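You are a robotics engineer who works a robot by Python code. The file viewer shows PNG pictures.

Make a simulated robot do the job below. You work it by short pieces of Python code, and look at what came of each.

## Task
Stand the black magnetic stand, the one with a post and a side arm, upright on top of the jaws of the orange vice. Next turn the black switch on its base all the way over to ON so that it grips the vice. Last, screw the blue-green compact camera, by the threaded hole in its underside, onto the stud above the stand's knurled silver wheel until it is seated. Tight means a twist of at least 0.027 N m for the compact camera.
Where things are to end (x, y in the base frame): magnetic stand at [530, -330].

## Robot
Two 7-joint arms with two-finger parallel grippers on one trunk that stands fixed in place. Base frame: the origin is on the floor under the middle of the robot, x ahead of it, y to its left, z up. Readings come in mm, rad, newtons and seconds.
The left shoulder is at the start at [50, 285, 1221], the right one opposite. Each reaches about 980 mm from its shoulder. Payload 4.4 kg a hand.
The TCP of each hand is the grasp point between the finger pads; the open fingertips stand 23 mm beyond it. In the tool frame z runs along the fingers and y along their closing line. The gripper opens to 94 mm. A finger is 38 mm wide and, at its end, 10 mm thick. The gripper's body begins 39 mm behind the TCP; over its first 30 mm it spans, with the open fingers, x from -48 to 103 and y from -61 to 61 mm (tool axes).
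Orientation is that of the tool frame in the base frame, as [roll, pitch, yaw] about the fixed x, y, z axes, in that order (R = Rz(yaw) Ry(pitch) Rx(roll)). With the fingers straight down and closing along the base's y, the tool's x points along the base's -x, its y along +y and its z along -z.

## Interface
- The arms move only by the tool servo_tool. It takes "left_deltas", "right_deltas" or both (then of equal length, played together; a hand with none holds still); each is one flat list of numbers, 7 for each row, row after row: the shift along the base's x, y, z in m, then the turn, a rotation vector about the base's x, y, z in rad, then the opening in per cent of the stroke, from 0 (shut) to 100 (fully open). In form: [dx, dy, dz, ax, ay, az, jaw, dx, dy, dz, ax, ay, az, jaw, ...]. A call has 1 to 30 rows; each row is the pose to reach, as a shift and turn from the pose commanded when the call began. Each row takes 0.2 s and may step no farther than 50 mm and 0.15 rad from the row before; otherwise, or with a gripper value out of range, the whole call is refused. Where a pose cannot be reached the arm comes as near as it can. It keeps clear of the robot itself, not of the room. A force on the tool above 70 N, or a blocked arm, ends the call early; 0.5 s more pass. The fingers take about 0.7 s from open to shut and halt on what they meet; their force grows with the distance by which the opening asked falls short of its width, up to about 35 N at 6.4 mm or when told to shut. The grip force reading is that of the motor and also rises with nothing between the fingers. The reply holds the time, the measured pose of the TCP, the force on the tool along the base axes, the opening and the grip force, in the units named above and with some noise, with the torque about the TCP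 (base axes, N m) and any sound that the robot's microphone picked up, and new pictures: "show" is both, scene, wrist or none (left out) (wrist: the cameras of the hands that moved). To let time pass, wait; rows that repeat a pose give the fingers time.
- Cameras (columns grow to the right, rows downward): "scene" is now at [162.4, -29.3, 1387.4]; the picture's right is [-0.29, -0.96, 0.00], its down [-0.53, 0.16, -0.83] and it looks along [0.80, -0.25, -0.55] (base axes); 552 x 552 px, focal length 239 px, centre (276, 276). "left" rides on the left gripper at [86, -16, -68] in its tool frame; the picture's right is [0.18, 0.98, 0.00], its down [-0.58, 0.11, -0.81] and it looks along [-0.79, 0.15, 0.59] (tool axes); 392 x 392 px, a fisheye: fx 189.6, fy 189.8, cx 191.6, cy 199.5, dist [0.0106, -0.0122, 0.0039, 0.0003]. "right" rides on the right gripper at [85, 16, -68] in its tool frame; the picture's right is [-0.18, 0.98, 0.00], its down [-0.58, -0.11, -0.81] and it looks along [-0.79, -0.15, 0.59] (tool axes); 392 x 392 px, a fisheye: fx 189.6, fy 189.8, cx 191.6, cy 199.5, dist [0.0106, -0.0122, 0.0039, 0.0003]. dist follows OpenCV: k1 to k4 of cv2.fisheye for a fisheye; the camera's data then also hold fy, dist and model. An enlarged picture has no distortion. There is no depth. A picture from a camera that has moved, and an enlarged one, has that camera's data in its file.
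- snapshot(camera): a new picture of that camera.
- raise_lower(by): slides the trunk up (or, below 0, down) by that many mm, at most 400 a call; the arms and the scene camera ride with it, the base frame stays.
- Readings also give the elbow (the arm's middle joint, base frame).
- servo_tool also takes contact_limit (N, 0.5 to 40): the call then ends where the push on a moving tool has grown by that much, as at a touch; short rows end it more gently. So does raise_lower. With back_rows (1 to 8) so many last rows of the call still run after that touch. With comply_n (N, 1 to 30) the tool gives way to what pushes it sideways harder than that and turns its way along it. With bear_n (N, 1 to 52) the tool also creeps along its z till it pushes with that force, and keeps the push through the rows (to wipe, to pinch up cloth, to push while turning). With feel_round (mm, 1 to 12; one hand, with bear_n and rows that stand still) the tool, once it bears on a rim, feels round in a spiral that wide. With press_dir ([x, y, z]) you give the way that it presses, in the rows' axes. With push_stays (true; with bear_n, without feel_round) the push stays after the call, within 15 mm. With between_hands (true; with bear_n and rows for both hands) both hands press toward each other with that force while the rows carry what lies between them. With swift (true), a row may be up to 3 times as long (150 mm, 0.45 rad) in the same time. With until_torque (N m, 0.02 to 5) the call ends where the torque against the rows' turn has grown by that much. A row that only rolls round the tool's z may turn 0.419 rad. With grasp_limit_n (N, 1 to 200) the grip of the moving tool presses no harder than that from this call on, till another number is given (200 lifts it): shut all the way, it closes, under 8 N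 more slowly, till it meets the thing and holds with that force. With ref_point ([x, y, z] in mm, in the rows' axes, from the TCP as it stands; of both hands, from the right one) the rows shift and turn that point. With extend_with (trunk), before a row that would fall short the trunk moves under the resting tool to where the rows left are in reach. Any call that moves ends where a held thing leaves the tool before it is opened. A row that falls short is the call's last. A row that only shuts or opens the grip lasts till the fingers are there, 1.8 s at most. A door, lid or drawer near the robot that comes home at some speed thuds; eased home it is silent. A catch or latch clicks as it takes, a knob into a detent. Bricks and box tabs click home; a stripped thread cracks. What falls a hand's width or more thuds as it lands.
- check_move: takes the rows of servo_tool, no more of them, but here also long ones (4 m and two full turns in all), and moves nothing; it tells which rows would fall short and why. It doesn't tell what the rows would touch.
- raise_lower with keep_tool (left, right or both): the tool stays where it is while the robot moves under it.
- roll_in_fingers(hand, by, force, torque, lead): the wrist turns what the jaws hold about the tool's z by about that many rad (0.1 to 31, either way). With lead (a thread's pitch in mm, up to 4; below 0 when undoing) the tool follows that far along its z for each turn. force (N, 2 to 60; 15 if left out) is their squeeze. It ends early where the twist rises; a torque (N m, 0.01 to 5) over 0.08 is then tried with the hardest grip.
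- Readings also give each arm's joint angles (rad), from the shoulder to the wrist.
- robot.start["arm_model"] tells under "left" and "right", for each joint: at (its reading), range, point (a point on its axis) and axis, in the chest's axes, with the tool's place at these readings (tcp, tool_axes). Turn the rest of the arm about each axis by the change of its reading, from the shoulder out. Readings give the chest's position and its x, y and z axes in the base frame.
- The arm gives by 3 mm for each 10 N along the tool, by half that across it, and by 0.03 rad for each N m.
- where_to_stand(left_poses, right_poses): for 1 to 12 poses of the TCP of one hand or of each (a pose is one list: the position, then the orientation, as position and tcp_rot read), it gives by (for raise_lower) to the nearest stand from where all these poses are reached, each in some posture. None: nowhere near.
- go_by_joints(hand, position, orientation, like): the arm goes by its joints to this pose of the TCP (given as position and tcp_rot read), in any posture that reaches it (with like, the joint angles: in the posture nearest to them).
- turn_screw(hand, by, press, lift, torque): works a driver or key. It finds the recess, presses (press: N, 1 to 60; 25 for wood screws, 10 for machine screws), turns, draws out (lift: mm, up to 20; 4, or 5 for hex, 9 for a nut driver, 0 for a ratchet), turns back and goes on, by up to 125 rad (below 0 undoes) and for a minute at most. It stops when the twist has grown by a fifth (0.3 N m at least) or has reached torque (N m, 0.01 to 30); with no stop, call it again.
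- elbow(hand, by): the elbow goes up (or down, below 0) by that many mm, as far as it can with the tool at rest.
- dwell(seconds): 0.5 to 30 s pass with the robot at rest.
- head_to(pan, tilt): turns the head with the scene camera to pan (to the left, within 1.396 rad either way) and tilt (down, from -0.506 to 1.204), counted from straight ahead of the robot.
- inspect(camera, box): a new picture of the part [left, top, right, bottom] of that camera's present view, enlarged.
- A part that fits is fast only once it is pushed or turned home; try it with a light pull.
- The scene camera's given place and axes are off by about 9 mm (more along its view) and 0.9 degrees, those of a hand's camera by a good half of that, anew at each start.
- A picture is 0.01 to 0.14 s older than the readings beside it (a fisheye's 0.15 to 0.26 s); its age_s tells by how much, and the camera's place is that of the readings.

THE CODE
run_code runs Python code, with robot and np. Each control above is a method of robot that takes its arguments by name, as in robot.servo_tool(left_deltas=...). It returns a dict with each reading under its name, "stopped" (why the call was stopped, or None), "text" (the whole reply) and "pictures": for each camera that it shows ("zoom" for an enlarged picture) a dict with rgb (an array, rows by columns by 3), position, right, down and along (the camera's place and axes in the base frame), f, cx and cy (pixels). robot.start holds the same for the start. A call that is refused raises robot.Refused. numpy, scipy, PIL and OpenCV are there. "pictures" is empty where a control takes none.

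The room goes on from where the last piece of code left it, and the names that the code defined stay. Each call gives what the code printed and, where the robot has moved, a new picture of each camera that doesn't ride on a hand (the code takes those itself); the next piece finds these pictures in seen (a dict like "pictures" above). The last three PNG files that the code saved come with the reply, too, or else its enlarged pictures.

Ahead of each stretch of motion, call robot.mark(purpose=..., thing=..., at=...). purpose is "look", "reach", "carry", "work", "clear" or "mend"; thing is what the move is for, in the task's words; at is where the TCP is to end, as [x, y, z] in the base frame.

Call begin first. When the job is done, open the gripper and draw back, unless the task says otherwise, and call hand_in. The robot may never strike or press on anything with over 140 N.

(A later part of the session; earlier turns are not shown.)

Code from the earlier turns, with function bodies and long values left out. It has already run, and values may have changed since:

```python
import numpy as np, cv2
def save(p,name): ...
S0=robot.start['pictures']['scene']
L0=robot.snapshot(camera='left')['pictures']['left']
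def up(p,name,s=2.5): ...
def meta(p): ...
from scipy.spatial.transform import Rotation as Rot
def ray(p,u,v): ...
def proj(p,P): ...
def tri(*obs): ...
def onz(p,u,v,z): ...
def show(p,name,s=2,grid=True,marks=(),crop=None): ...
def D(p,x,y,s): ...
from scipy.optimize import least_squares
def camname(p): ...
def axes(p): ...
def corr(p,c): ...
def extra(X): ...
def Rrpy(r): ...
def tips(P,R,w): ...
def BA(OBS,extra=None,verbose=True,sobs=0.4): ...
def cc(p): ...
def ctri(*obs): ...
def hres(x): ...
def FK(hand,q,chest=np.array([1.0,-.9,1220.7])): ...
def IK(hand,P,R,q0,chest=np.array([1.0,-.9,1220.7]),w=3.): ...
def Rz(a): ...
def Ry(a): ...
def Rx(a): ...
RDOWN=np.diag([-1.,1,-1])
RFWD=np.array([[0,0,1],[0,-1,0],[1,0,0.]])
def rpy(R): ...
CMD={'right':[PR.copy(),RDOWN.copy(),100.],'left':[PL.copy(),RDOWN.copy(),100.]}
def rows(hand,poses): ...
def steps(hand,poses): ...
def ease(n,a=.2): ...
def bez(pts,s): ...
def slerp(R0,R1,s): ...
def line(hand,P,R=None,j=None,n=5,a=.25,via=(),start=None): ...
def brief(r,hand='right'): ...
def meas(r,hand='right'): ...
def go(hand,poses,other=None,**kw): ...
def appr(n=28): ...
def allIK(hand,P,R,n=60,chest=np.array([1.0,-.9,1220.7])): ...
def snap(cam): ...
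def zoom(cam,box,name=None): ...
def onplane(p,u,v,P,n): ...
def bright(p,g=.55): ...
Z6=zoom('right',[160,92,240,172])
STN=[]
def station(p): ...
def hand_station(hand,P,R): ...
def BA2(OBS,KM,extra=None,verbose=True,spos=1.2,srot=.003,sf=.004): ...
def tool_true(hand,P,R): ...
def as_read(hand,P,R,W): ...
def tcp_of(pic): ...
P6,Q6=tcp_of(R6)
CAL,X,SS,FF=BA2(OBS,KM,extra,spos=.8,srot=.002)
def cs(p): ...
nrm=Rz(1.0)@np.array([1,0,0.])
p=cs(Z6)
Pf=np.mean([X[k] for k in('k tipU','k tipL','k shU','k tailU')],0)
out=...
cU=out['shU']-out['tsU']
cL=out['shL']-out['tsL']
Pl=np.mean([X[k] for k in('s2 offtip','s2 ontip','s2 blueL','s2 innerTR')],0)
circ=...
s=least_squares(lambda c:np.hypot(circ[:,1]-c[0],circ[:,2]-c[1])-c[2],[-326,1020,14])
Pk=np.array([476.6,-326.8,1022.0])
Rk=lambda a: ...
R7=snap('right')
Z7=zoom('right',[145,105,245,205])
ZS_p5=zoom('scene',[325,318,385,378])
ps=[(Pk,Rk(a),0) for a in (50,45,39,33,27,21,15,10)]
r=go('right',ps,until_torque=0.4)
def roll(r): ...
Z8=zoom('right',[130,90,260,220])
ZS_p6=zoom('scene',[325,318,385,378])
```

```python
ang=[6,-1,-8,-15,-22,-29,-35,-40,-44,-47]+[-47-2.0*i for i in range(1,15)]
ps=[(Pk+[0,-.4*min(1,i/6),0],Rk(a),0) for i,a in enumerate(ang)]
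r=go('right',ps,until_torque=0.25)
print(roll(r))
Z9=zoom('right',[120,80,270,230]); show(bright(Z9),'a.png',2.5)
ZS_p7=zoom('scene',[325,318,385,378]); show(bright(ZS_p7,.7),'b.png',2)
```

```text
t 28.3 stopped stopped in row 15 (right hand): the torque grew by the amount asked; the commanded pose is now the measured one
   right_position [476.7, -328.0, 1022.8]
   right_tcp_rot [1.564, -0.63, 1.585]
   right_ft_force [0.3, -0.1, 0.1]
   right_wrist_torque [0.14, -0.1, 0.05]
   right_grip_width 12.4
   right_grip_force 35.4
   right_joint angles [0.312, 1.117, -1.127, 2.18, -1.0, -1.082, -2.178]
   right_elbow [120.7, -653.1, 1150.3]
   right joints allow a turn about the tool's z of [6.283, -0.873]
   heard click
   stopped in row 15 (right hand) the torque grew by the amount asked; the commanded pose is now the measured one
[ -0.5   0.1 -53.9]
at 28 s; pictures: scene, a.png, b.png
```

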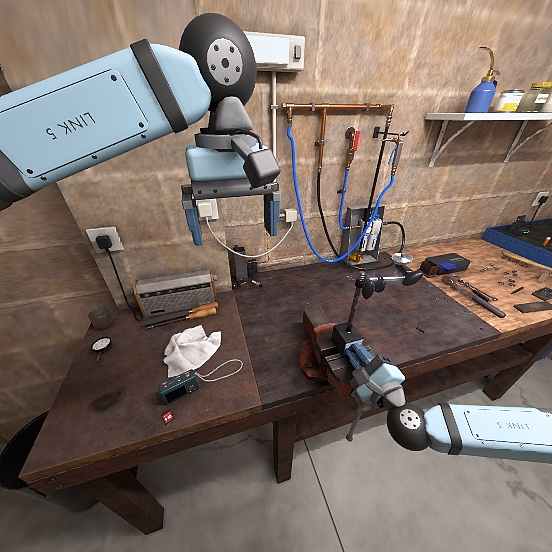

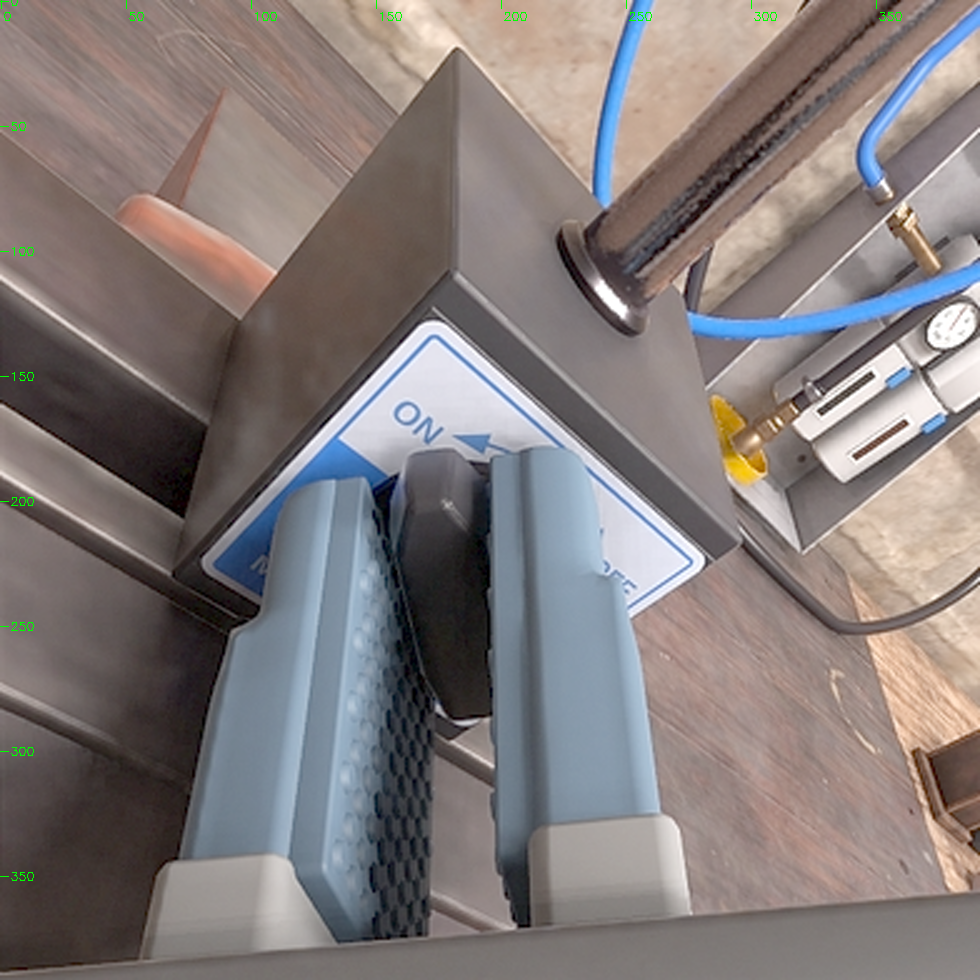

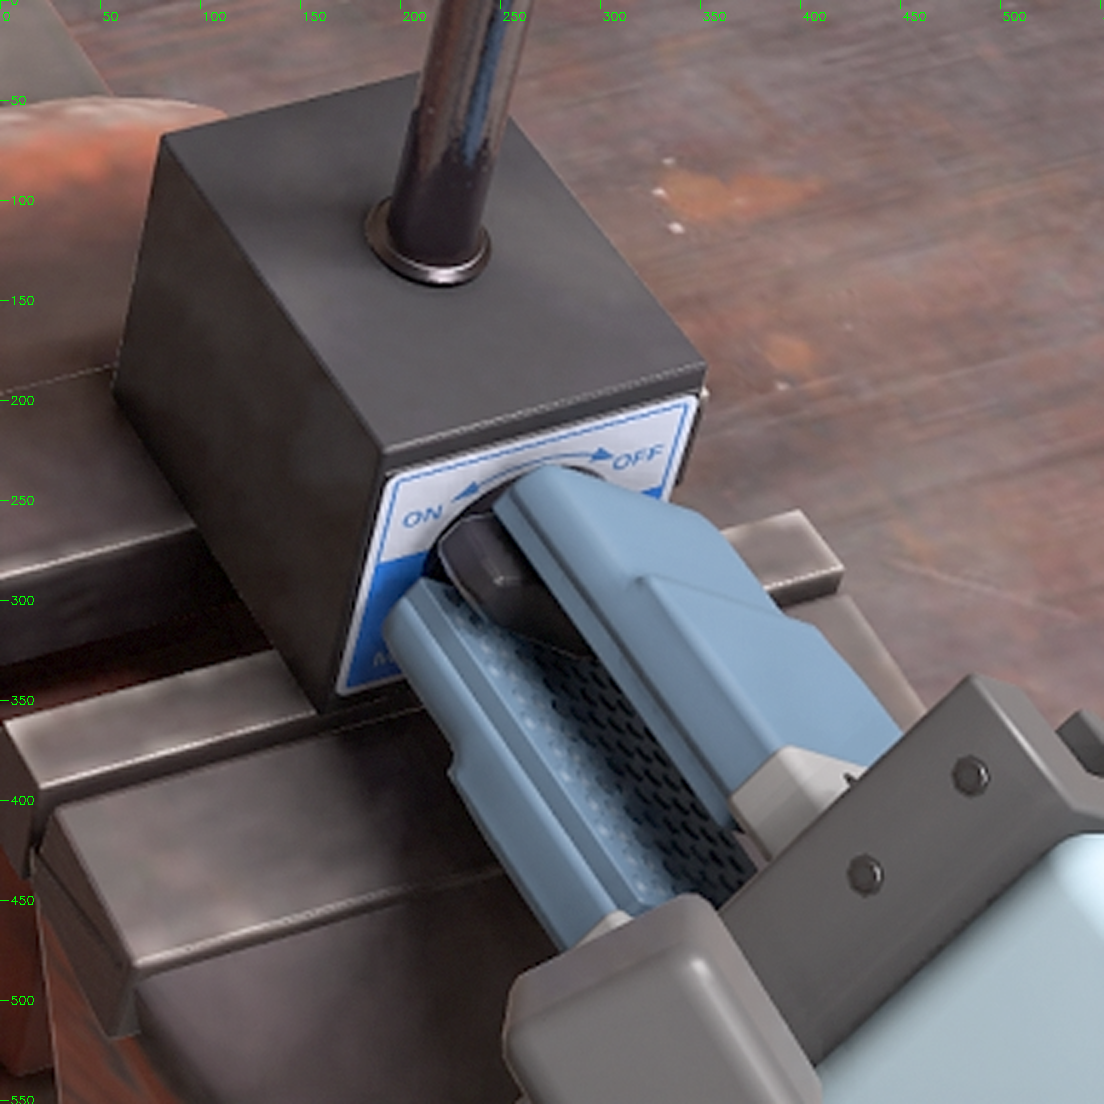

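```python
qS=np.array(r['right_joint angles']); CH=np.array(r['chest position']); print(CH, r['left_joint angles'], r['left_position'])
X0=dict(X)
def moved(P): return Rz(5.7)@(np.array(P)-np.array([780.6,-534.9,859.3]))+np.array([534,-326,993.5])
seg=lambda a,b,n:[np.array(a)+(np.array(b)-a)*t for t in np.linspace(0,1,n)]
OB=[(p,7) for p in seg([534,-326,1040],[534,-326,1226],10)]+[(p,13) for p in seg([509,-328,1188],[510,-329,1215],3)]+[(p,8) for p in seg([530,-350,1200],[514,-468,1200],8)]
OB+=[(moved([741,-642,1076]),23),(moved([772,-588,1042]),16),(np.array([561,-448,1228]),22)]
OB+=[(np.array([x,y,z]),2) for x in(504,564) for y in(-302,-351) for z in(1000,1025,1048)]+[(np.array([492,-326,1021]),18)]
OB+=[(np.array([x,y,990]),4) for x in(480,510,540,570) for y in(-260,-300,-345,-386)]+[(np.array([419,-322,948]),10),(np.array([405,-322,926]),16),(np.array([450,-322,940]),30)]
OP=np.array([o[0] for o in OB],float); OR=np.array([o[1] for o in OB],float)
def dseg(a,b):
    t=np.clip((OP-a)@(b-a)/((b-a)@(b-a)),0,1); return np.min(np.linalg.norm(OP-a-t[:,None]*(b-a),axis=1)-OR)
def clear(q,held=False):
    p,R,pts=FK('right',q,CH)
    arm=min(dseg(pts[1],pts[3])-70,dseg(pts[3],pts[5])-58)
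    hand=min(dseg(pts[5],p-R[:,2]*80)-55,dseg(p+R@[0,-30,-60],p+R@[0,30,-60])-38,dseg(p+R@[0,0,-30],p+R@[0,0,0])-30,dseg(p+R@[60,16,-100],p+R@[100,16,-80])-24)
    if held: hand=min(hand,dseg(p+R@[-30,0,25],p+R@[30,0,25])-35)
    return arm,hand
def leg(q0,q1,held=False,v=False):
    ss=np.linspace(0,1,21); c=np.array([clear(q0+(q1-q0)*s,held) for s in ss]); T=np.array([FK('right',q0+(q1-q0)*s,CH)[0] for s in ss])
    d=(T[-1]-T[0])/np.linalg.norm(T[-1]-T[0]); dev=np.linalg.norm(np.cross(T-T[0],d),axis=1).max(); sink=min(T[0,2],T[-1,2])-T[:,2].min()
    if v:
        for s in ss[::2]:
            p,R,pts=FK('right',q0+(q1-q0)*s,CH); print('  ',round(s,1),p.round(0),R[:,2].round(2),'el',pts[3].round(0),np.round(clear(q0+(q1-q0)*s,held)))
    return np.r_[c.min(0),dev,sink].round(0)
qB=qS
for _ in range(3): qB,e=IK('right',np.array([435,-315,1035.]),Rk(-50),qB,CH)
print('back',qB.round(2))
Rc=Rz(15-90)@RDOWN
sol=[s for s in allIK('right',[612,114,985],Rc,80,CH) if s[2]>.08]
for q,el,m in sol: print(q.round(2),el.round(0),round(m,2),leg(qB,q))
```

```text
[-1.0000e-01  0.0000e+00  1.3379e+03] [1.733, 0.106, -1.258, 1.562, -1.405, 1.899, -1.634] [505.5, -65.2, 1382.7]
back [ 0.26  1.15 -1.14  2.28 -1.03 -1.15 -2.15]
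[ 0.88 -0.16 -0.97  1.12  0.64 -1.77  2.27] [ 376. -203. 1085.] 0.24 [ -4. -46. 159.  71.]
[ 0.92 -0.13 -1.04  1.12  0.72 -1.74  2.31] [ 386. -213. 1096.] 0.27 [ -5. -43. 159.  76.]
[ 0.97 -0.11 -1.13  1.12  0.81 -1.7   2.35] [ 398. -223. 1111.] 0.3 [ -5. -39. 160.  81.]
[ 1.06 -0.07 -1.28  1.12 -2.17  1.62 -0.73] [ 417. -236. 1139.] 0.33 [-6.  2. 53. 44.]
[ 1.08 -0.07 -1.31  1.12 -2.14  1.6  -0.72] [ 421. -238. 1145.] 0.34 [-5.  2. 54. 45.]
[ 1.09 -0.06 -1.32  1.12 -2.12  1.59 -0.71] [ 422. -239. 1148.] 0.34 [-5.  1. 55. 45.]
[ 1.11 -0.06 -1.36  1.12  1.06 -1.57  2.44] [ 426. -241. 1156.] 0.34 [ -5. -40. 159.  95.]
[ 1.13 -0.06 -1.39  1.12  1.09 -1.56  2.45] [ 430. -242. 1163.] 0.35 [ -5. -40. 159.  97.]
[ 1.14 -0.05 -1.4   1.12 -2.04  1.55 -0.69] [ 431. -243. 1166.] 0.35 [-5. -0. 58. 46.]
[ 1.28 -0.05 -1.63  1.12 -1.82  1.41 -0.63] [ 450. -246. 1216.] 0.36 [-4. -4. 70. 48.]
[ 1.36 -0.06 -1.76  1.12 -1.69  1.33 -0.62] [ 458. -242. 1246.] 0.35 [-12.  -5.  78.  50.]
[ 1.36 -0.06 -1.76  1.12 -1.69  1.32 -0.62] [ 458. -242. 1247.] 0.35 [-12.  -5.  78.  50.]
[ 1.37 -0.06 -1.77  1.12 -1.68  1.32 -0.62] [ 459. -241. 1250.] 0.34 [-13.  -5.  79.  50.]
[ 1.43 -0.07 -1.87  1.12 -1.58  1.25 -0.61] [ 462. -236. 1273.] 0.33 [-19.  -6.  86.  52.]
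[ 1.44 -0.08 -1.89  1.12 -1.55  1.23 -0.61] [ 463. -234. 1279.] 0.32 [-19.  -7.  88.  53.]
[ 1.45 -0.08 -1.9   1.12 -1.54  1.23 -0.61] [ 463. -233. 1280.] 0.32 [-20.  -7.  88.  53.]
[ 1.48 -0.09 -1.95  1.12 -1.49  1.19 -0.62] [ 464. -229. 1292.] 0.31 [-21.  -7.  93.  54.]
[ 1.57 -0.14 -2.11  1.12  1.82 -1.09  2.51] [ 464. -211. 1327.] 0.27 [-24. -26. 159. 136.]
[ 1.61 -0.16 -2.18  1.12 -1.24  1.05 -0.65] [ 462. -202. 1342.] 0.24 [-23.  -8. 114.  62.]
[ 1.62 -0.17 -2.19  1.12  1.92 -1.03  2.49] [ 461. -199. 1346.] 0.23 [-22. -24. 163. 141.]
[ 1.69 -0.22 -2.32  1.12 -1.06  0.95 -0.7 ] [ 455. -179. 1371.] 0.18 [-25.  -8. 131.  70.]
[ 1.71 -0.24 -2.37  1.12 -0.99  0.92 -0.72] [ 452. -170. 1379.] 0.16 [-23.  -7. 138.  73.]
at 28 s; pictures: none, as the robot has not moved
```

```python
def post(P,R,seed,w=.3):
    q,e=IK('right',np.array(P,float),R,np.array(seed),CH,w=w); return q,e
for Pv,yaw,ro in [([400,-150,1080],0,0),([400,-100,1100],20,0),([420,-60,1100],35,0),([440,-40,1090],45,0),([420,-100,1130],30,0)]:
    q=qB.copy(); cl=[]
    for s in np.linspace(0,1,9)[1:]:
        P=bez([[435,-315,1035],[400,-270,1050],Pv],s); R=Rz(yaw*s)@RFWD@Rz(-50+(50+ro)*s)
        q,e=IK('right',P,R,q,CH); cl.append(clear(q))
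    print(Pv,yaw,q.round(2),round(e,1),FK('right',q,CH)[2][3].round(0),np.min(cl,0).round(0))
    for sd in ([.8,-.2,-.85,1.12,-2.65,1.85,-.95],[.92,-.13,-1.04,1.12,-2.42,1.74,-.83],[1.14,-.05,-1.4,1.12,-2.04,1.55,-.69]):
        q2,e=post([612,114,985],Rc,sd); print('    ',q2.round(2),round(e,1),leg(q,q2))
print('return')
qL,e=post([612,114,950],Rc,[.9,-.14,-1.04,1.05,-2.42,1.7,-.83]); print(qL.round(2),np.round(clear(qL)))
for Pv in ([600,100,1150],[580,90,1250],[560,60,1300]):
    for q,el,m in allIK('right',Pv,Rz(-50)@RDOWN,40,CH):
        if m>.08 and q[5]>0 and q[0]>0:
            qs,e=post([545,-430,1345],Rz(20)@RDOWN,[2.2,1.1,-2.0,1.75,-1.3,1.7,-2.8])
            print(Pv,q.round(2),el.round(0),leg(qL,q,True),leg(q,qs,True))
print(qs.round(2),e)
```

```text
[400, -150, 1080] 0 [ 0.2   0.66 -1.14  2.37 -1.04 -1.32 -1.82] 0.0 [ 127. -527. 1003.] [107.  24.]
     [ 0.81 -0.21 -0.85  1.12 -2.66  1.81 -0.95] 0.0 [ 44. 129. 114.   9.]
     [ 0.92 -0.13 -1.04  1.12 -2.42  1.74 -0.83] 0.0 [ 39. 129. 115.  14.]
     [ 1.14 -0.05 -1.4   1.12 -2.04  1.55 -0.69] 0.0 [ 35. 129. 135.  22.]
[400, -100, 1100] 20 [ 0.31  0.69 -1.18  2.4  -0.87 -1.04 -1.85] 0.0 [ 159. -538. 1020.] [107.  24.]
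     [ 0.81 -0.21 -0.85  1.12 -2.66  1.81 -0.95] 0.0 [ 41. 159. 114.   5.]
     [ 0.92 -0.13 -1.04  1.12 -2.42  1.74 -0.83] 0.0 [ 38. 159. 115.  10.]
     [ 1.14 -0.05 -1.4   1.12 -2.04  1.55 -0.69] 0.0 [ 33. 159. 132.  18.]
[420, -60, 1100] 35 [ 0.45  0.69 -1.22  2.33 -0.71 -0.79 -1.84] 0.0 [ 202. -539. 1039.] [106.  24.]
     [ 0.81 -0.21 -0.85  1.12 -2.66  1.81 -0.95] 0.0 [ 39. 155. 106.   3.]
     [ 0.92 -0.13 -1.04  1.12 -2.42  1.74 -0.83] 0.0 [ 40. 153. 105.   7.]
     [ 1.14 -0.05 -1.4   1.12 -2.04  1.55 -0.69] 0.0 [ 31. 156. 118.  14.]
[440, -40, 1090] 45 [ 0.56  0.7  -1.27  2.24 -0.66 -0.59 -1.78] 0.0 [ 231. -542. 1059.] [105.  24.]
     [ 0.81 -0.21 -0.85  1.12 -2.66  1.81 -0.95] 0.0 [ 38. 137.  94.   2.]
     [ 0.92 -0.13 -1.04  1.12 -2.42  1.74 -0.83] 0.0 [ 43. 136.  91.   6.]
     [ 1.14 -0.05 -1.4   1.12 -2.04  1.55 -0.69] 0.0 [ 28. 136. 101.  13.]
[420, -100, 1130] 30 [ 0.45  0.77 -1.17  2.42 -0.67 -0.88 -1.85] 0.0 [ 193. -565. 1059.] [106.  24.]
     [ 0.81 -0.21 -0.85  1.12 -2.66  1.81 -0.95] 0.0 [ 39. 147. 106.   2.]
     [ 0.92 -0.13 -1.04  1.12 -2.42  1.74 -0.83] 0.0 [ 40. 146. 103.   4.]
     [ 1.14 -0.05 -1.4   1.12 -2.04  1.55 -0.69] 0.0 [ 30. 147. 113.  11.]
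return
[ 0.9  -0.14 -1.06  1.07 -2.44  1.67 -0.85] [ 74. 319.]
[600, 100, 1150] [ 1.18 -0.05 -1.09  1.32 -2.1   1.91 -1.08] [ 441. -246. 1188.] [ 24. 311.  11.   0.] [-22.  38.  89.   0.]
[600, 100, 1150] [ 1.51  0.03 -1.56  1.32 -1.63  1.57 -0.98] [ 470. -279. 1314.] [  9. 316.  23.   0.] [35. 38. 85.  0.]
[600, 100, 1150] [ 1.53  0.03 -1.58  1.32 -1.6   1.55 -0.98] [ 470. -279. 1321.] [ 10. 316.  25.   0.] [41. 38. 85.  0.]
[600, 100, 1150] [ 1.57  0.03 -1.64  1.32 -1.55  1.51 -0.98] [ 470. -278. 1337.] [ 12. 316.  27.   0.] [55. 38. 84.  0.]
[600, 100, 1150] [ 1.66  0.02 -1.75  1.32 -1.44  1.42 -0.99] [ 469. -274. 1371.] [ 19. 316.  35.   0.] [87. 38. 83.  0.]
[600, 100, 1150] [ 1.85 -0.04 -2.03  1.32 -1.16  1.21 -1.04] [ 455. -248. 1446.] [ 37. 316.  60.   0.] [166.  38.  79.   0.]
[600, 100, 1150] [ 1.94 -0.09 -2.16  1.32 -1.    1.12 -1.1 ] [ 442. -229. 1478.] [ 47. 316.  77.   0.] [178.  38.  75.   0.]
[600, 100, 1150] [ 2.01 -0.15 -2.27  1.32 -0.86  1.04 -1.16] [ 429. -208. 1503.] [ 55. 316.  94.   0.] [184.  38.  71.   0.]
[600, 100, 1150] [ 2.1  -0.23 -2.41  1.32 -0.64  0.96 -1.27] [ 408. -176. 1530.] [ 66. 316. 121.   0.] [189.  38.  64.   0.]
[580, 90, 1250] [ 1.5   0.04 -1.3   1.4  -1.69  1.82 -0.93] [ 470. -282. 1314.] [  6. 314.  29.   0.] [34. 38. 75.  0.]
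[580, 90, 1250] [ 1.52  0.05 -1.33  1.4  -1.66  1.8  -0.93] [ 470. -285. 1323.] [  6. 314.  30.   0.] [40. 38. 75.  0.]
[580, 90, 1250] [ 1.67  0.07 -1.52  1.4  -1.48  1.64 -0.93] [ 468. -293. 1381.] [ 11. 316.  35.   0.] [92. 38. 74.  0.]
[580, 90, 1250] [ 1.68  0.07 -1.53  1.4  -1.48  1.64 -0.93] [ 468. -293. 1382.] [ 11. 316.  35.   0.] [93. 38. 74.  0.]
[580, 90, 1250] [ 1.79  0.06 -1.67  1.4  -1.34  1.52 -0.95] [ 461. -292. 1426.] [ 16. 316.  40.   0.] [137.  38.  74.   0.]
[580, 90, 1250] [ 1.79  0.06 -1.68  1.4  -1.34  1.52 -0.95] [ 461. -292. 1428.] [ 16. 316.  41.   0.] [139.  38.  74.   0.]
[580, 90, 1250] [ 2.07 -0.02 -2.05  1.4  -0.95  1.24 -1.08] [ 422. -258. 1532.] [ 37. 316.  66.   0.] [198.  38.  69.   0.]
[580, 90, 1250] [ 2.12 -0.05 -2.11  1.4  -0.88  1.2  -1.12] [ 413. -248. 1547.] [ 41. 316.  73.   0.] [198.  38.  68.   0.]
[580, 90, 1250] [ 2.21 -0.11 -2.25  1.4  -0.71  1.11 -1.21] [ 391. -223. 1576.] [ 50. 316.  90.   0.] [198.  38.  63.   0.]
[560, 60, 1300] [ 1.88  0.14 -1.66  1.5  -1.26  1.55 -0.93] [ 449. -325. 1463.] [  7. 316.  52.   0.] [172.  38.  64.   0.]
[560, 60, 1300] [ 2.32 -0.04 -2.24  1.5  -0.66  1.14 -1.22] [ 364. -254. 1615.] [ 41. 316.  92.   0.] [198.  38.  56.   0.]
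[560, 60, 1300] [ 2.44 -0.15 -2.41  1.5  -0.41  1.05 -1.38] [ 328. -211. 1644.] [ 54. 316. 116.   0.] [198.  38.  50.   0.]
[ 2.21  1.11 -1.97  1.79 -1.26  1.69 -2.85] 2.036425588171346e-05
at 28 s; pictures: none, as the robot has not moved
```

```python
print('edge',[onz(cc(S0),u,v,860) for u,v in [(2,448),(100,424),(200,400),(260,385)]])
best=[]
for Pv in ([400,-120,1180],[420,-80,1150],[400,-150,1230],[430,-60,1180]):
  for tilt in (0,25):
    Rv=Ry(-tilt)@Rz(-75)@RDOWN
    for q,el,m in allIK('right',Pv,Rv,30,CH):
        if m>.08 and q[5]>0 and q[0]>1.3:
            q2,e=post([612,114,990],Rc,[1.72,-.22,-2.35,1.12,-1.03,.94,-.7])
            a,b=leg(qB,q),leg(q,q2); best.append((min(a[0],b[0]),Pv,tilt,q.round(2),el.round(0),a,b))
for b in sorted(best,key=lambda t:-t[0])[:25]: print(b[1:])
qLf=np.array(r['left_joint angles']); PLp=np.array([450,320,970.]); RLp=Rz(-50)@Ry(-90)@RDOWN
q=qLf.copy()
for s in np.linspace(0,1,9)[1:]:
    P=bez([[506,-65,1382],[480,300,1330],PLp],s); R=Rz(-50*s)@Ry(-90*s)@RDOWN
    q,e=IK('left',P,R,q,CH); print(P.round(0),q.round(2),round(e,1),FK('left',q,CH)[2][3].round(0))
```

```text
edge [array([518.1, 417. , 860. ]), array([512.4, 250.4, 860. ]), array([504.5,  51.6, 860. ]), array([500.5, -84.8, 860. ])]
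([400, -120, 1180], 25, array([ 2.01,  0.53, -2.02,  2.42, -1.92,  1.28,  0.11]), array([ 390., -482., 1488.]), array([ 72.,  12., 101.,   0.]), array([122., 187.,  33.,   0.]))
([400, -150, 1230], 0, array([ 2.14,  0.65, -2.01,  2.28, -1.26,  1.24, -0.36]), array([ 344., -526., 1517.]), array([ 61.,  12., 109.,   0.]), array([131., 160.,  36.,   0.]))
([400, -150, 1230], 0, array([ 1.93,  0.71, -1.79,  2.28, -1.35,  1.41, -0.31]), array([ 361., -544., 1451.]), array([ 60.,  12., 102.,   0.]), array([107., 162.,  18.,   0.]))
([400, -120, 1180], 0, array([ 1.76,  0.63, -1.75,  2.26, -1.5 ,  1.42, -0.22]), array([ 395., -516., 1400.]), array([59., 12., 72.,  0.]), array([ 81., 172.,  24.,   0.]))
([400, -150, 1230], 0, array([ 1.61,  0.72, -1.45,  2.28, -1.45,  1.66, -0.27]), array([ 378., -548., 1354.]), array([59., 12., 99.,  0.]), array([ 64., 163.,  35.,   0.]))
([400, -150, 1230], 0, array([ 1.78,  0.73, -1.63,  2.28, -1.4 ,  1.53, -0.29]), array([ 370., -549., 1404.]), array([ 59.,  12., 100.,   0.]), array([ 87., 163.,  18.,   0.]))
([400, -120, 1180], 25, array([ 2.49,  0.17, -2.45,  2.42, -1.85,  0.71,  0.32]), array([ 316., -344., 1658.]), array([ 55.,  12., 135.,   0.]), array([148., 187.,  44.,   0.]))
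([420, -80, 1150], 25, array([ 1.86,  0.44, -1.97,  2.31, -1.98,  1.33,  0.12]), array([ 424., -446., 1442.]), array([50., 12., 96.,  0.]), array([108., 205.,  35.,   0.]))
([430, -60, 1180], 25, array([ 1.79,  0.43, -1.8 ,  2.27, -1.93,  1.46,  0.04]), array([ 431., -444., 1417.]), array([45., 12., 95.,  0.]), array([104., 226.,  35.,   0.]))
([420, -80, 1150], 0, array([ 2.  ,  0.42, -2.07,  2.16, -1.4 ,  1.1 , -0.23]), array([ 410., -439., 1490.]), array([43., 12., 66.,  0.]), array([128., 197.,  21.,   0.]))
([420, -80, 1150], 25, array([ 1.57,  0.51, -1.69,  2.31, -2.08,  1.59, -0.01]), array([ 427., -472., 1334.]), array([43., 12., 92.,  0.]), array([ 50., 210.,  55.,   5.]))
([420, -80, 1150], 0, array([ 1.66,  0.52, -1.74,  2.16, -1.57,  1.43, -0.2 ]), array([ 423., -476., 1369.]), array([40., 12., 61.,  0.]), array([ 67., 197.,  32.,   0.]))
([420, -80, 1150], 0, array([ 1.57,  0.53, -1.64,  2.16, -1.61,  1.51, -0.21]), array([ 423., -480., 1337.]), array([38., 12., 61.,  0.]), array([ 51., 197.,  41.,   1.]))
([400, -150, 1230], 0, array([ 1.47,  0.7 , -1.3 ,  2.28, -1.5 ,  1.78, -0.26]), array([ 382., -541., 1308.]), array([ 60.,  12., 100.,   0.]), array([ 38., 163.,  56.,   0.]))
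([430, -60, 1180], 0, array([ 1.59,  0.48, -1.58,  2.1 , -1.55,  1.56, -0.21]), array([ 432., -461., 1346.]), array([31., 12., 67.,  0.]), array([ 59., 216.,  42.,   0.]))
([430, -60, 1180], 25, array([ 1.55,  0.46, -1.58,  2.27, -2.03,  1.67, -0.05]), array([ 435., -454., 1328.]), array([27., 12., 94.,  0.]), array([ 43., 226.,  58.,   2.]))
([400, -120, 1180], 0, array([ 1.33,  0.62, -1.31,  2.26, -1.65,  1.79, -0.22]), array([ 395., -512., 1258.]), array([45., 12., 76.,  0.]), array([  3., 172.,  72.,   4.]))
([400, -120, 1180], 25, array([ 1.34,  0.61, -1.39,  2.42, -2.1 ,  1.82, -0.14]), array([ 397., -509., 1259.]), array([46., 12., 99.,  0.]), array([  3., 188.,  79.,   9.]))
[ 499.   21. 1364.] [ 1.71  0.33 -1.26  1.85 -1.54  1.85 -1.74] 0.0 [ 448.  405. 1399.]
[ 493.   96. 1337.] [ 1.65  0.56 -1.26  2.09 -1.71  1.74 -1.87] 0.0 [ 413.  493. 1374.]
[ 486.  160. 1300.] [ 1.56  0.81 -1.26  2.29 -1.92  1.55 -2.03] 0.0 [ 354.  575. 1340.]
[ 479.  214. 1253.] [ 1.41  1.07 -1.29  2.42 -2.15  1.24 -2.17] 0.0 [ 268.  643. 1308.]
[ 472.  256. 1197.] [ 1.22  1.29 -1.37  2.46 -2.45  0.81 -2.23] 0.0 [ 176.  684. 1296.]
[ 465.  288. 1131.] [ 0.55  1.38 -0.97  2.38 -2.85  0.39 -2.18] 0.3 [ 109.  695. 1263.]
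[ 457.  310. 1055.] [-0.12  1.21 -0.44  2.2  -2.85 -0.01 -2.5 ] 0.1 [  49.  675. 1180.]
[450. 320. 970.] [-0.09  1.1  -0.61  1.94 -2.85 -0.45 -2.66] 0.0 [  48.  654. 1136.]
at 28 s; pictures: none, as the robot has not moved
```

```python
print([onz(*D(cc(L0),u,v,2.5),0) for u,v in [(895,175),(842,258)]], onz(*D(cc(L0),872,290,2.5),860))
for PLp,az in (([440,320,970.],-50),([400,300,970.],-35)):
    RLp=Rz(az)@Ry(-90)@RDOWN
    print(PLp)
    for q,el,m in allIK('left',PLp,RLp,50,CH):
        if m>.15:
            T=np.array([FK('left',qLf+(q-qLf)*s,CH)[0] for s in np.linspace(0,1,11)]); d=(T[-1]-T[0])/np.linalg.norm(T[-1]-T[0])
            print(q.round(2),el.round(0),round(m,2),'dist',np.abs(q-qLf).max().round(2),'dev',np.linalg.norm(np.cross(T-T[0],d),axis=1).max().round(0),T[5].round(0))
Sx=snap('scene'); show(Sx,'a.png',2)
```

```text
[array([ 258., 1218.,    0.]), array([ 632.5, 1190.1,    0. ])] [523.  440.2 860. ]
[440, 320, 970.0]
[-0.28  0.1   0.34  1.95 -1.46  1.15  1.73] [-47. 332. 931.] 0.5 dist 3.36 dev 75.0 [ 526.   -9. 1262.]
[-0.29  0.12  0.32  1.95  1.7  -1.13 -1.41] [-49. 340. 933.] 0.52 dist 3.11 dev 231.0 [ 624.   76. 1440.]
[-0.32  0.24  0.23  1.95  1.8  -1.   -1.44] [-60. 391. 946.] 0.56 dist 3.21 dev 219.0 [ 619.   80. 1415.]
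[-0.36  0.45  0.09  1.95  2.   -0.79 -1.53] [-64. 470. 978.] 0.56 dist 3.4 dev 204.0 [ 613.   92. 1380.]
[-0.36  0.54  0.03  1.95  2.11 -0.7  -1.6 ] [-59. 503. 995.] 0.56 dist 3.52 dev 200.0 [ 611.  100. 1366.]
[-0.37  0.56  0.02  1.95  2.13 -0.69 -1.61] [-59. 508. 998.] 0.56 dist 3.53 dev 200.0 [ 611.  101. 1364.]
[-0.37  0.6  -0.01  1.95 -0.96  0.65  1.49] [ -55.  522. 1007.] 0.56 dist 3.12 dev 78.0 [ 527.   28. 1194.]
[-0.36  0.69 -0.08  1.95 -0.81  0.58  1.38] [ -46.  552. 1027.] 0.56 dist 3.02 dev 74.0 [ 525.   37. 1188.]
[-0.36  0.73 -0.11  1.95 -0.75  0.55  1.34] [ -41.  562. 1035.] 0.56 dist 2.97 dev 73.0 [ 524.   40. 1186.]
[-0.34  0.8  -0.17  1.95 -0.6   0.51  1.22] [ -31.  583. 1052.] 0.56 dist 2.85 dev 68.0 [ 521.   48. 1184.]
[-0.21  1.04 -0.47  1.95  0.09  0.44  0.64] [  22.  643. 1119.] 0.56 dist 2.27 dev 42.0 [ 505.   73. 1192.]
[-0.2   1.05 -0.49  1.95  0.14  0.44  0.6 ] [  25.  646. 1123.] 0.56 dist 2.23 dev 41.0 [ 504.   74. 1193.]
[-0.04  1.15 -0.71  1.95 -2.68 -0.48 -2.82] [  57.  664. 1156.] 0.19 dist 2.37 dev 200.0 [ 657.  105. 1097.]
[-0.01  1.17 -0.76  1.95  0.51  0.48  0.29] [  63.  666. 1161.] 0.56 dist 1.92 dev 34.0 [ 493.   83. 1202.]
[ 0.19  1.23 -1.01  1.95  0.71  0.54  0.13] [  89.  675. 1185.] 0.56 dist 2.12 dev 32.0 [ 484.   84. 1207.]
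[ 0.24  1.24 -1.08  1.95  0.76  0.56  0.09] [  96.  676. 1191.] 0.56 dist 2.16 dev 31.0 [ 482.   84. 1208.]
[ 0.35  1.25 -1.21  1.95  0.82  0.58  0.04] [ 107.  678. 1201.] 0.56 dist 2.23 dev 30.0 [ 478.   83. 1209.]
[ 0.53  1.27 -1.42  1.95  0.92  0.63 -0.03] [ 125.  680. 1216.] 0.56 dist 2.32 dev 28.0 [ 473.   82. 1210.]
[ 0.61  1.27 -1.51  1.95  0.95  0.65 -0.05] [ 133.  680. 1221.] 0.56 dist 2.35 dev 27.0 [ 470.   82. 1211.]
[400, 300, 970.0]
[-0.39 -0.19  0.43  2.11  1.51 -1.08 -1.45] [-90. 214. 948.] 0.21 dist 2.98 dev 216.0 [ 576.   61. 1469.]
[-0.37 -0.24  0.46  2.11  1.49 -1.13 -1.46] [-80. 195. 948.] 0.16 dist 3.03 dev 223.0 [ 578.   63. 1480.]
[-0.44 -0.08  0.34  2.11  1.58 -0.95 -1.45] [-110.  260.  950.] 0.33 dist 2.98 dev 203.0 [ 571.   60. 1444.]
[-0.5   0.16  0.19  2.11  1.73 -0.7  -1.48] [-131.  355.  965.] 0.41 dist 3.13 dev 181.0 [ 560.   66. 1401.]
[-0.53  0.35  0.08  2.11  1.91 -0.5  -1.56] [-131.  431.  987.] 0.41 dist 3.31 dev 170.0 [ 554.   79. 1371.]
[-0.53  0.39  0.05  2.11 -1.18  0.46  1.54] [-129.  447.  994.] 0.41 dist 3.18 dev 84.0 [ 502.  -14. 1206.]
[-0.53  0.59 -0.07  2.11 -0.76  0.28  1.21] [-109.  519. 1027.] 0.41 dist 2.85 dev 73.0 [ 496.    7. 1198.]
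[-0.52  0.66 -0.12  2.11  2.6  -0.24 -2.12] [ -99.  539. 1038.] 0.26 dist 4.01 dev 173.0 [ 564.  123. 1338.]
[-0.49  0.8  -0.23  2.11  0.18  0.21  0.36] [ -72.  582. 1066.] 0.41 dist 2.22 dev 50.0 [ 480.   41. 1224.]
[-0.48  0.82 -0.24  2.11  0.29  0.22  0.26] [ -68.  588. 1071.] 0.41 dist 2.21 dev 49.0 [ 479.   46. 1227.]
[-0.47  0.85 -0.28  2.11  0.46  0.23  0.1 ] [ -60.  597. 1079.] 0.41 dist 2.2 dev 47.0 [ 477.   53. 1232.]
[-0.39  0.98 -0.42  2.11  0.92  0.32 -0.29] [ -26.  629. 1108.] 0.41 dist 2.32 dev 55.0 [ 471.   75. 1242.]
[-0.37  1.   -0.46  2.11 -2.16 -0.35  2.8 ] [ -18.  634. 1114.] 0.21 dist 4.43 dev 168.0 [ 586.   56. 1093.]
[-0.37  1.01 -0.46  2.11  0.99  0.35 -0.35] [ -16.  635. 1115.] 0.41 dist 2.4 dev 56.0 [ 469.   79. 1242.]
[-0.14  1.16 -0.78  2.11  1.27  0.53 -0.55] [  39.  664. 1157.] 0.41 dist 2.67 dev 53.0 [ 456.   90. 1241.]
[-0.1   1.17 -0.82  2.11 -1.86 -0.55  2.58] [  45.  666. 1161.] 0.41 dist 4.22 dev 162.0 [ 578.   57. 1092.]
[ 0.23  1.24 -1.22  2.11  1.41  0.69 -0.61] [  91.  677. 1191.] 0.41 dist 2.81 dev 42.0 [ 440.   88. 1239.]
[ 0.25  1.25 -1.25  2.11  1.41  0.7  -0.62] [  94.  677. 1193.] 0.41 dist 2.82 dev 41.0 [ 439.   88. 1239.]
[ 0.51  1.26 -1.55  2.11  1.47  0.78 -0.63] [ 122.  679. 1210.] 0.41 dist 2.87 dev 44.0 [ 430.   85. 1236.]
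[ 0.61  1.26 -1.66  2.11  1.49  0.81 -0.64] [ 133.  679. 1216.] 0.41 dist 2.89 dev 46.0 [ 427.   84. 1235.]
[ 0.88  1.24 -1.97  2.11  1.54  0.9  -0.64] [ 164.  676. 1233.] 0.41 dist 2.94 dev 52.0 [ 418.   83. 1232.]
[ 0.99  1.22 -2.1   2.11  1.56  0.95 -0.64] [ 178.  674. 1241.] 0.41 dist 2.97 dev 54.0 [ 414.   84. 1230.]
[ 1.17  1.17 -2.31  2.11 -1.54 -1.03  2.5 ] [ 207.  666. 1256.] 0.25 dist 4.13 dev 165.0 [ 569.   37. 1090.]
[ 1.17  1.17 -2.32  2.11  1.61  1.03 -0.64] [ 207.  666. 1257.] 0.25 dist 3.01 dev 59.0 [ 407.   84. 1227.]
at 28 s; pictures: a.png
```

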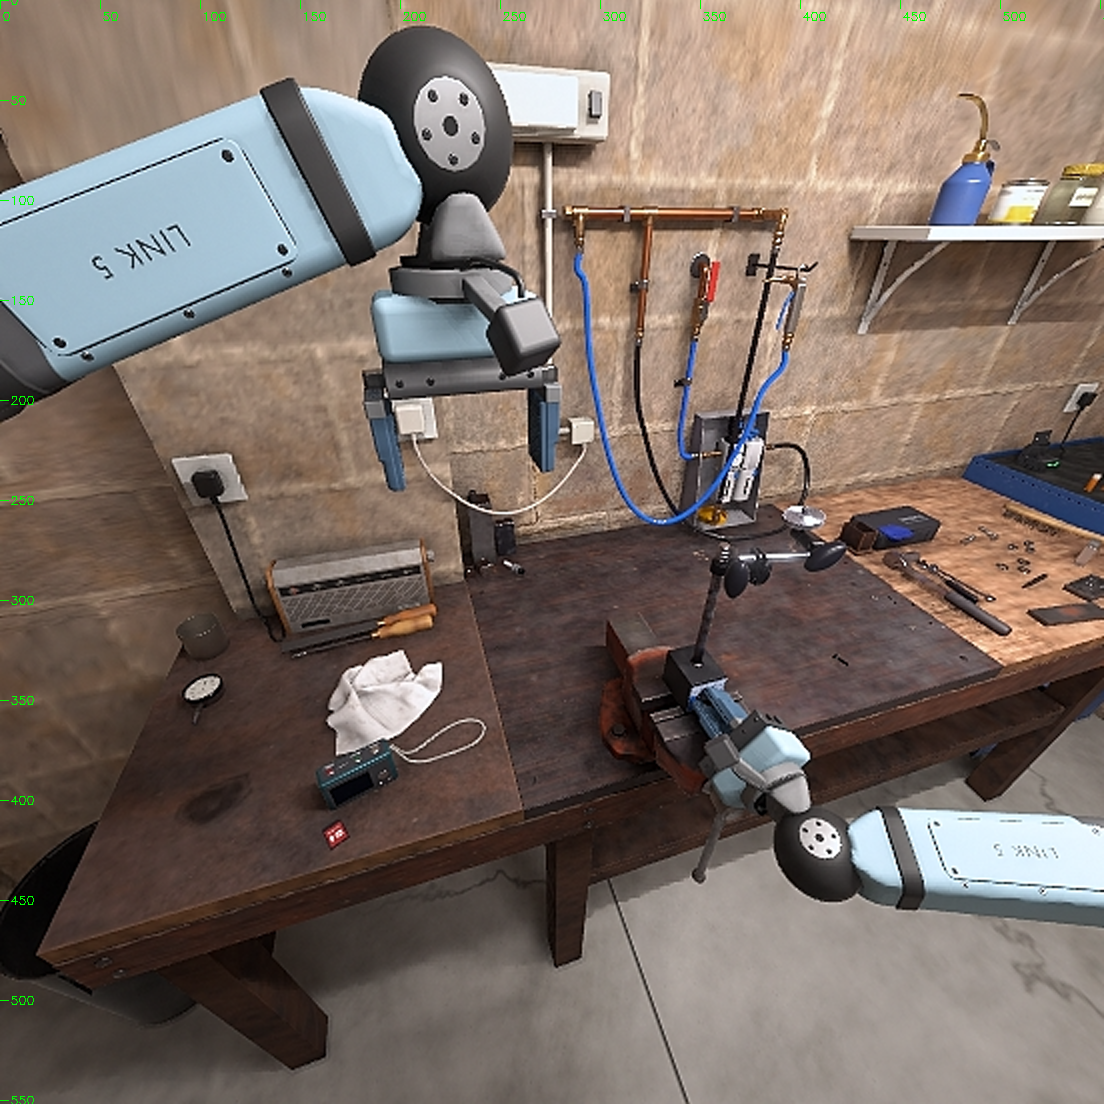

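```python
robot.mark(purpose='clear',thing='black switch on the stand base',at=[425,-300,1055])
P0,Rr,_=CMD['right']
ps=[(P0,Rr,24),(P0,Rr,24)]
Pb=np.array([425,-300,1055.]); Rb=Rk(-45)
for s in ease(8,.3):
    w=np.clip((s-.45)/.55,0,1)
    ps.append((bez([P0,P0+[-40,0,0],[430,-320,1030],Pb],s),slerp(Rr,Rb,w),24+66*w))
print(steps('right',ps),[(p[0].round(0),round(p[2])) for p in ps])
ck=robot.check_move(right_deltas=rows('right',ps)); print(ck['text'])
if ck['text'].startswith('every'):
    r=go('right',ps); qB=np.array(r['right_joint angles']); CH=np.array(r['chest position'])
    R10=snap('right'); show(R10,'a.png',2.5)
    ZS_p8=zoom('scene',[325,318,385,378]); show(bright(ZS_p8,.7),'b.png',2)
    ZS_st=zoom('scene',[355,240,430,315]); show(ZS_st,'c.png',2)
```

```text
(np.float64(14.2), 0.05) [(array([ 477., -328., 1023.]), 24), (array([ 477., -328., 1023.]), 24), (array([ 472., -328., 1023.]), 24), (array([ 461., -327., 1023.]), 24), (array([ 447., -325., 1025.]), 24), (array([ 438., -322., 1030.]), 30), (array([ 431., -316., 1036.]), 51), (array([ 427., -308., 1045.]), 72), (array([ 426., -302., 1052.]), 86), (array([ 425., -300., 1055.]), 90)]
every row is in reach
t 30.9 stopped None
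   right_position [426.0, -298.7, 1055.3]
   right_tcp_rot [1.569, -0.785, 1.587]
   right_ft_force [0.2, 0.2, -0.1]
   right_wrist_torque [0.01, -0.01, 0.0]
   right_grip_width 85.1
   right_grip_force 0.0
   right_joint angles [0.243, 1.131, -1.122, 2.346, -1.002, -1.176, -2.135]
   right_elbow [102.7, -656.6, 1152.8]
   right joints allow a turn about the tool's z of [6.283, -0.873]
at 31 s; pictures: scene, a.png, b.png, c.png
```

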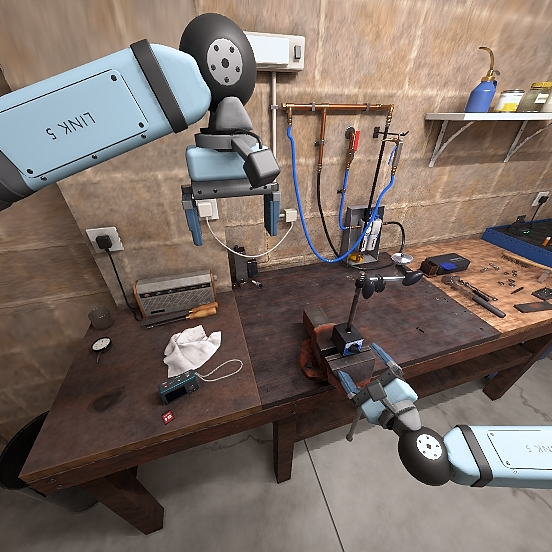

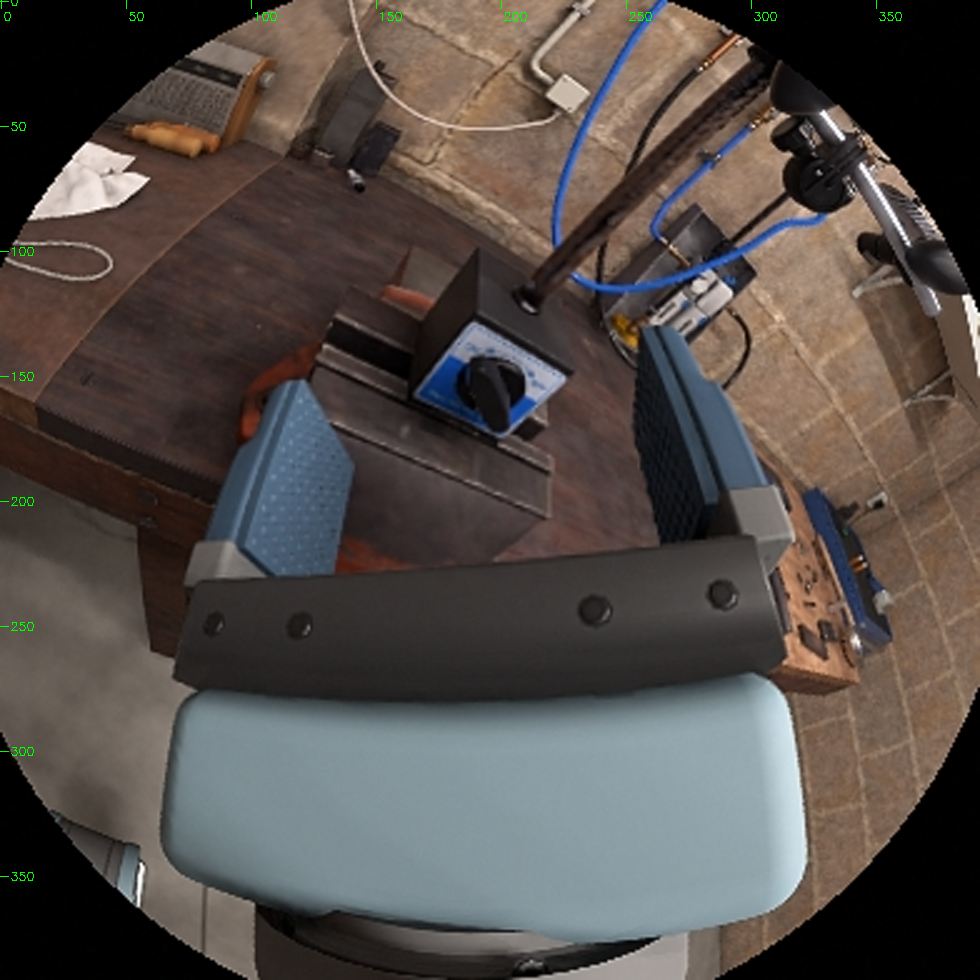

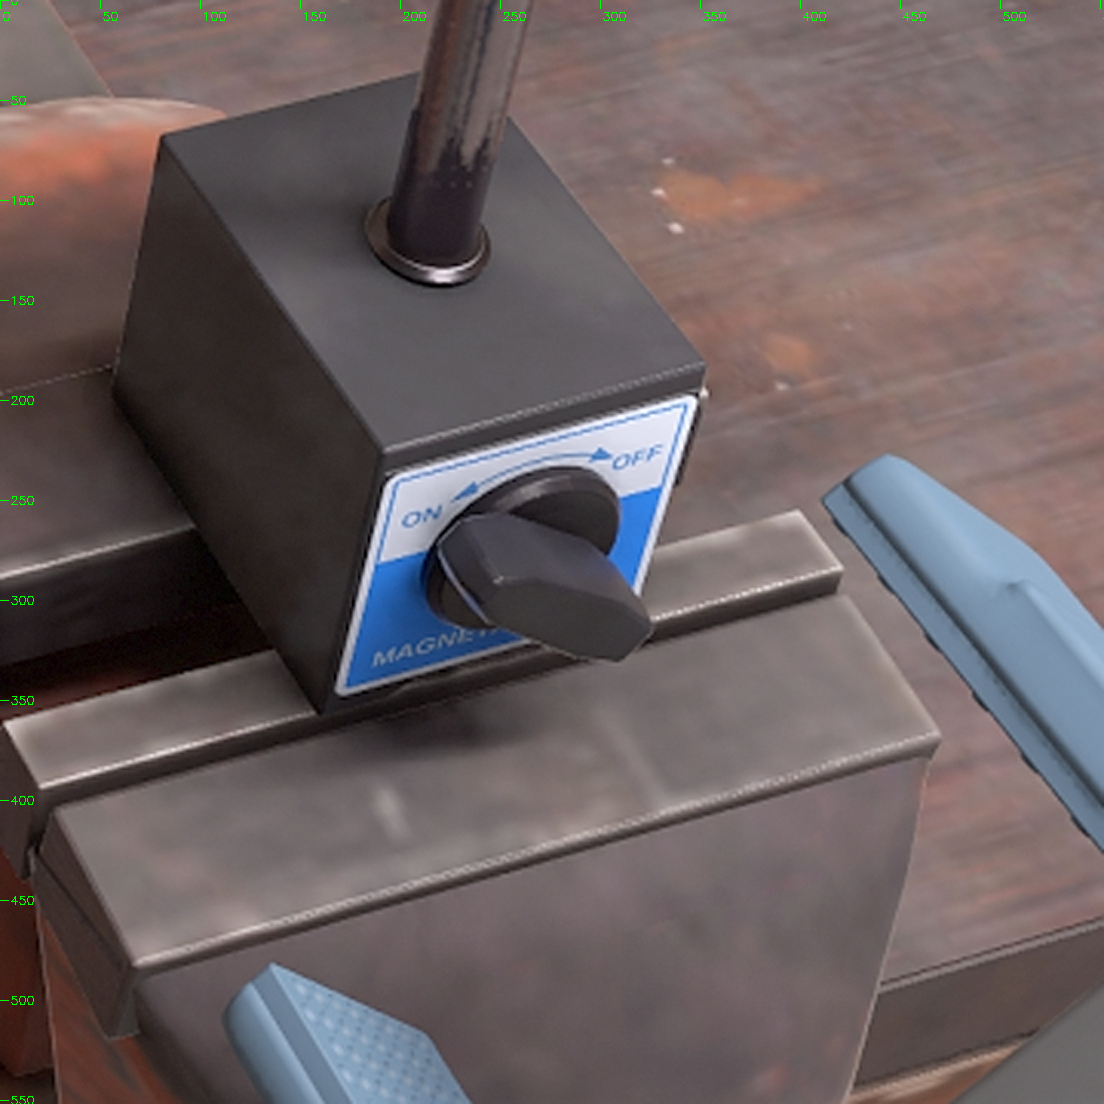

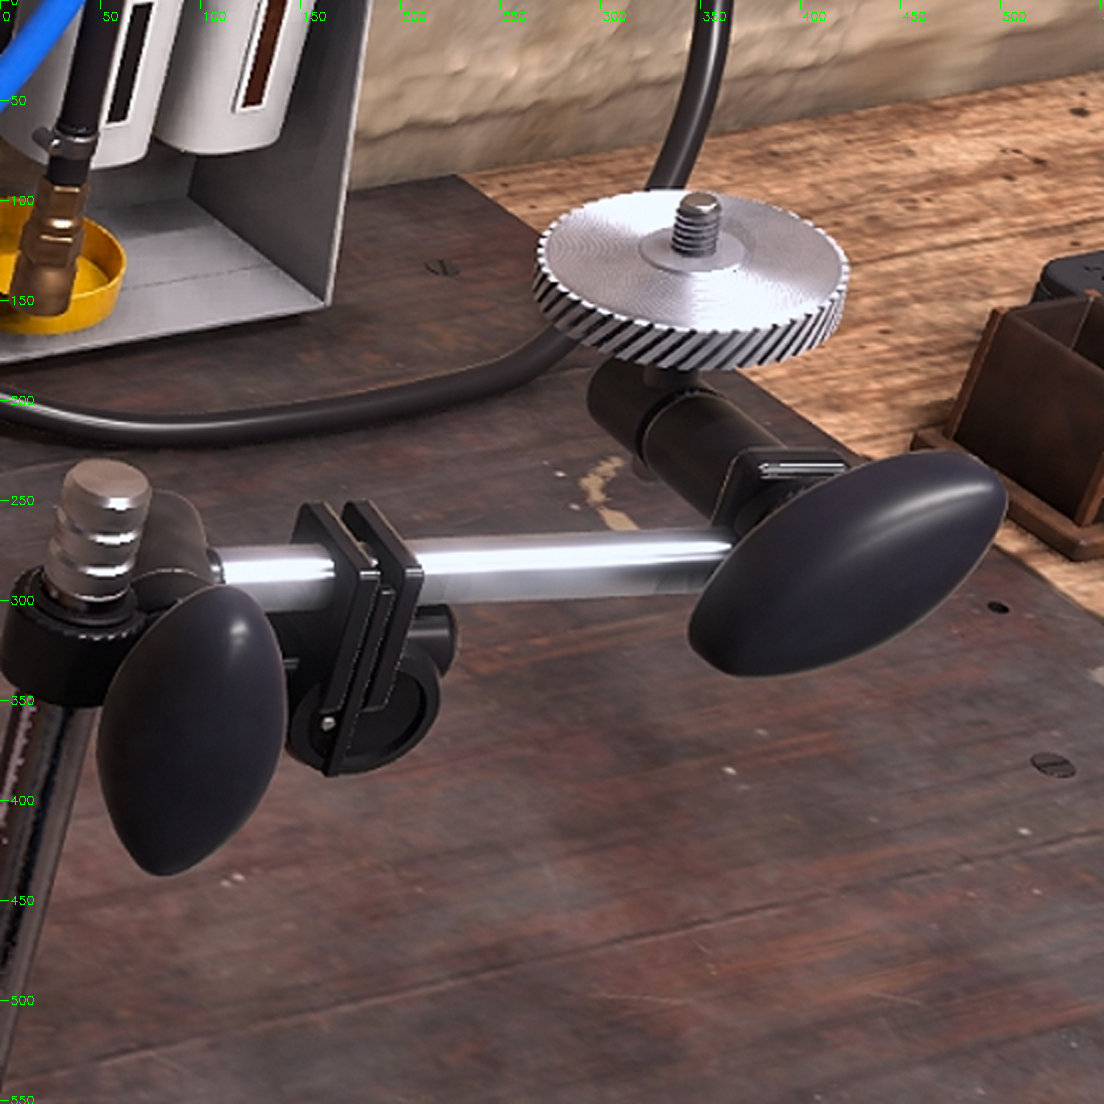

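```python
ZS_stud=zoom('scene',[387,245,417,275]); show(ZS_stud,'c.png',2)
print('stud foot',onz(*D(cs(ZS_st),692,249,2),1231),'post top',onz(*D(cs(ZS_st),108,484,2),1226),moved([795.9,-659,1096.7]))
PLp=np.array([440,320,970.]); RLp=Rz(-50)@Ry(-90)@RDOWN
qlp,e=IK('left',PLp,RLp,np.array([-0.01,1.17,-0.76,1.95,0.51,0.48,0.29]),CH,w=.3); print(qlp.round(2),e)
robot.mark(purpose='look',thing='threaded hole in the underside of the compact camera',at=[440,320,970])
import warnings; warnings.simplefilter('ignore')
r=robot.go_by_joints(hand='left',position=[float(x) for x in PLp],orientation=[float(x) for x in rpy(RLp)],like=[float(x) for x in qlp]); brief(r,'left')
CMD['left']=[PLp.copy(),RLp,100.]
L2=snap('left'); show(cc(L2),'a.png',2.5,marks=[[600,100,1105],[612,114,1050],[561,-448,1231]])
print(r['right_position'],r['right_joint angles'],r['chest position'])
```

```text
stud foot [ 560.9 -448.6 1231. ] post top [ 535.1 -326.8 1226. ] [ 561.54993116 -447.96680406 1230.9       ]
[-0.01  1.17 -0.76  1.95  0.51  0.48  0.29] 3.792159808860967e-06
t 35.8 stopped None
   left_position [440.4, 318.7, 968.4]
   left_tcp_rot [0.447, 1.569, -0.429]
   left_ft_force [0.3, 0.0, -0.3]
   left_wrist_torque [0.0, 0.05, -0.01]
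   left_grip_width 94.1
   left_grip_force 0.1
   left_joint angles [-0.009, 1.168, -0.759, 1.951, 0.508, 0.489, 0.288]
   left_elbow [62.1, 667.1, 1162.6]
[426.0, -298.5, 1054.9] [0.243, 1.131, -1.122, 2.346, -1.002, -1.178, -2.136] [-0.4, -0.8, 1337.7]
at 36 s; pictures: scene, c.png, a.png
```

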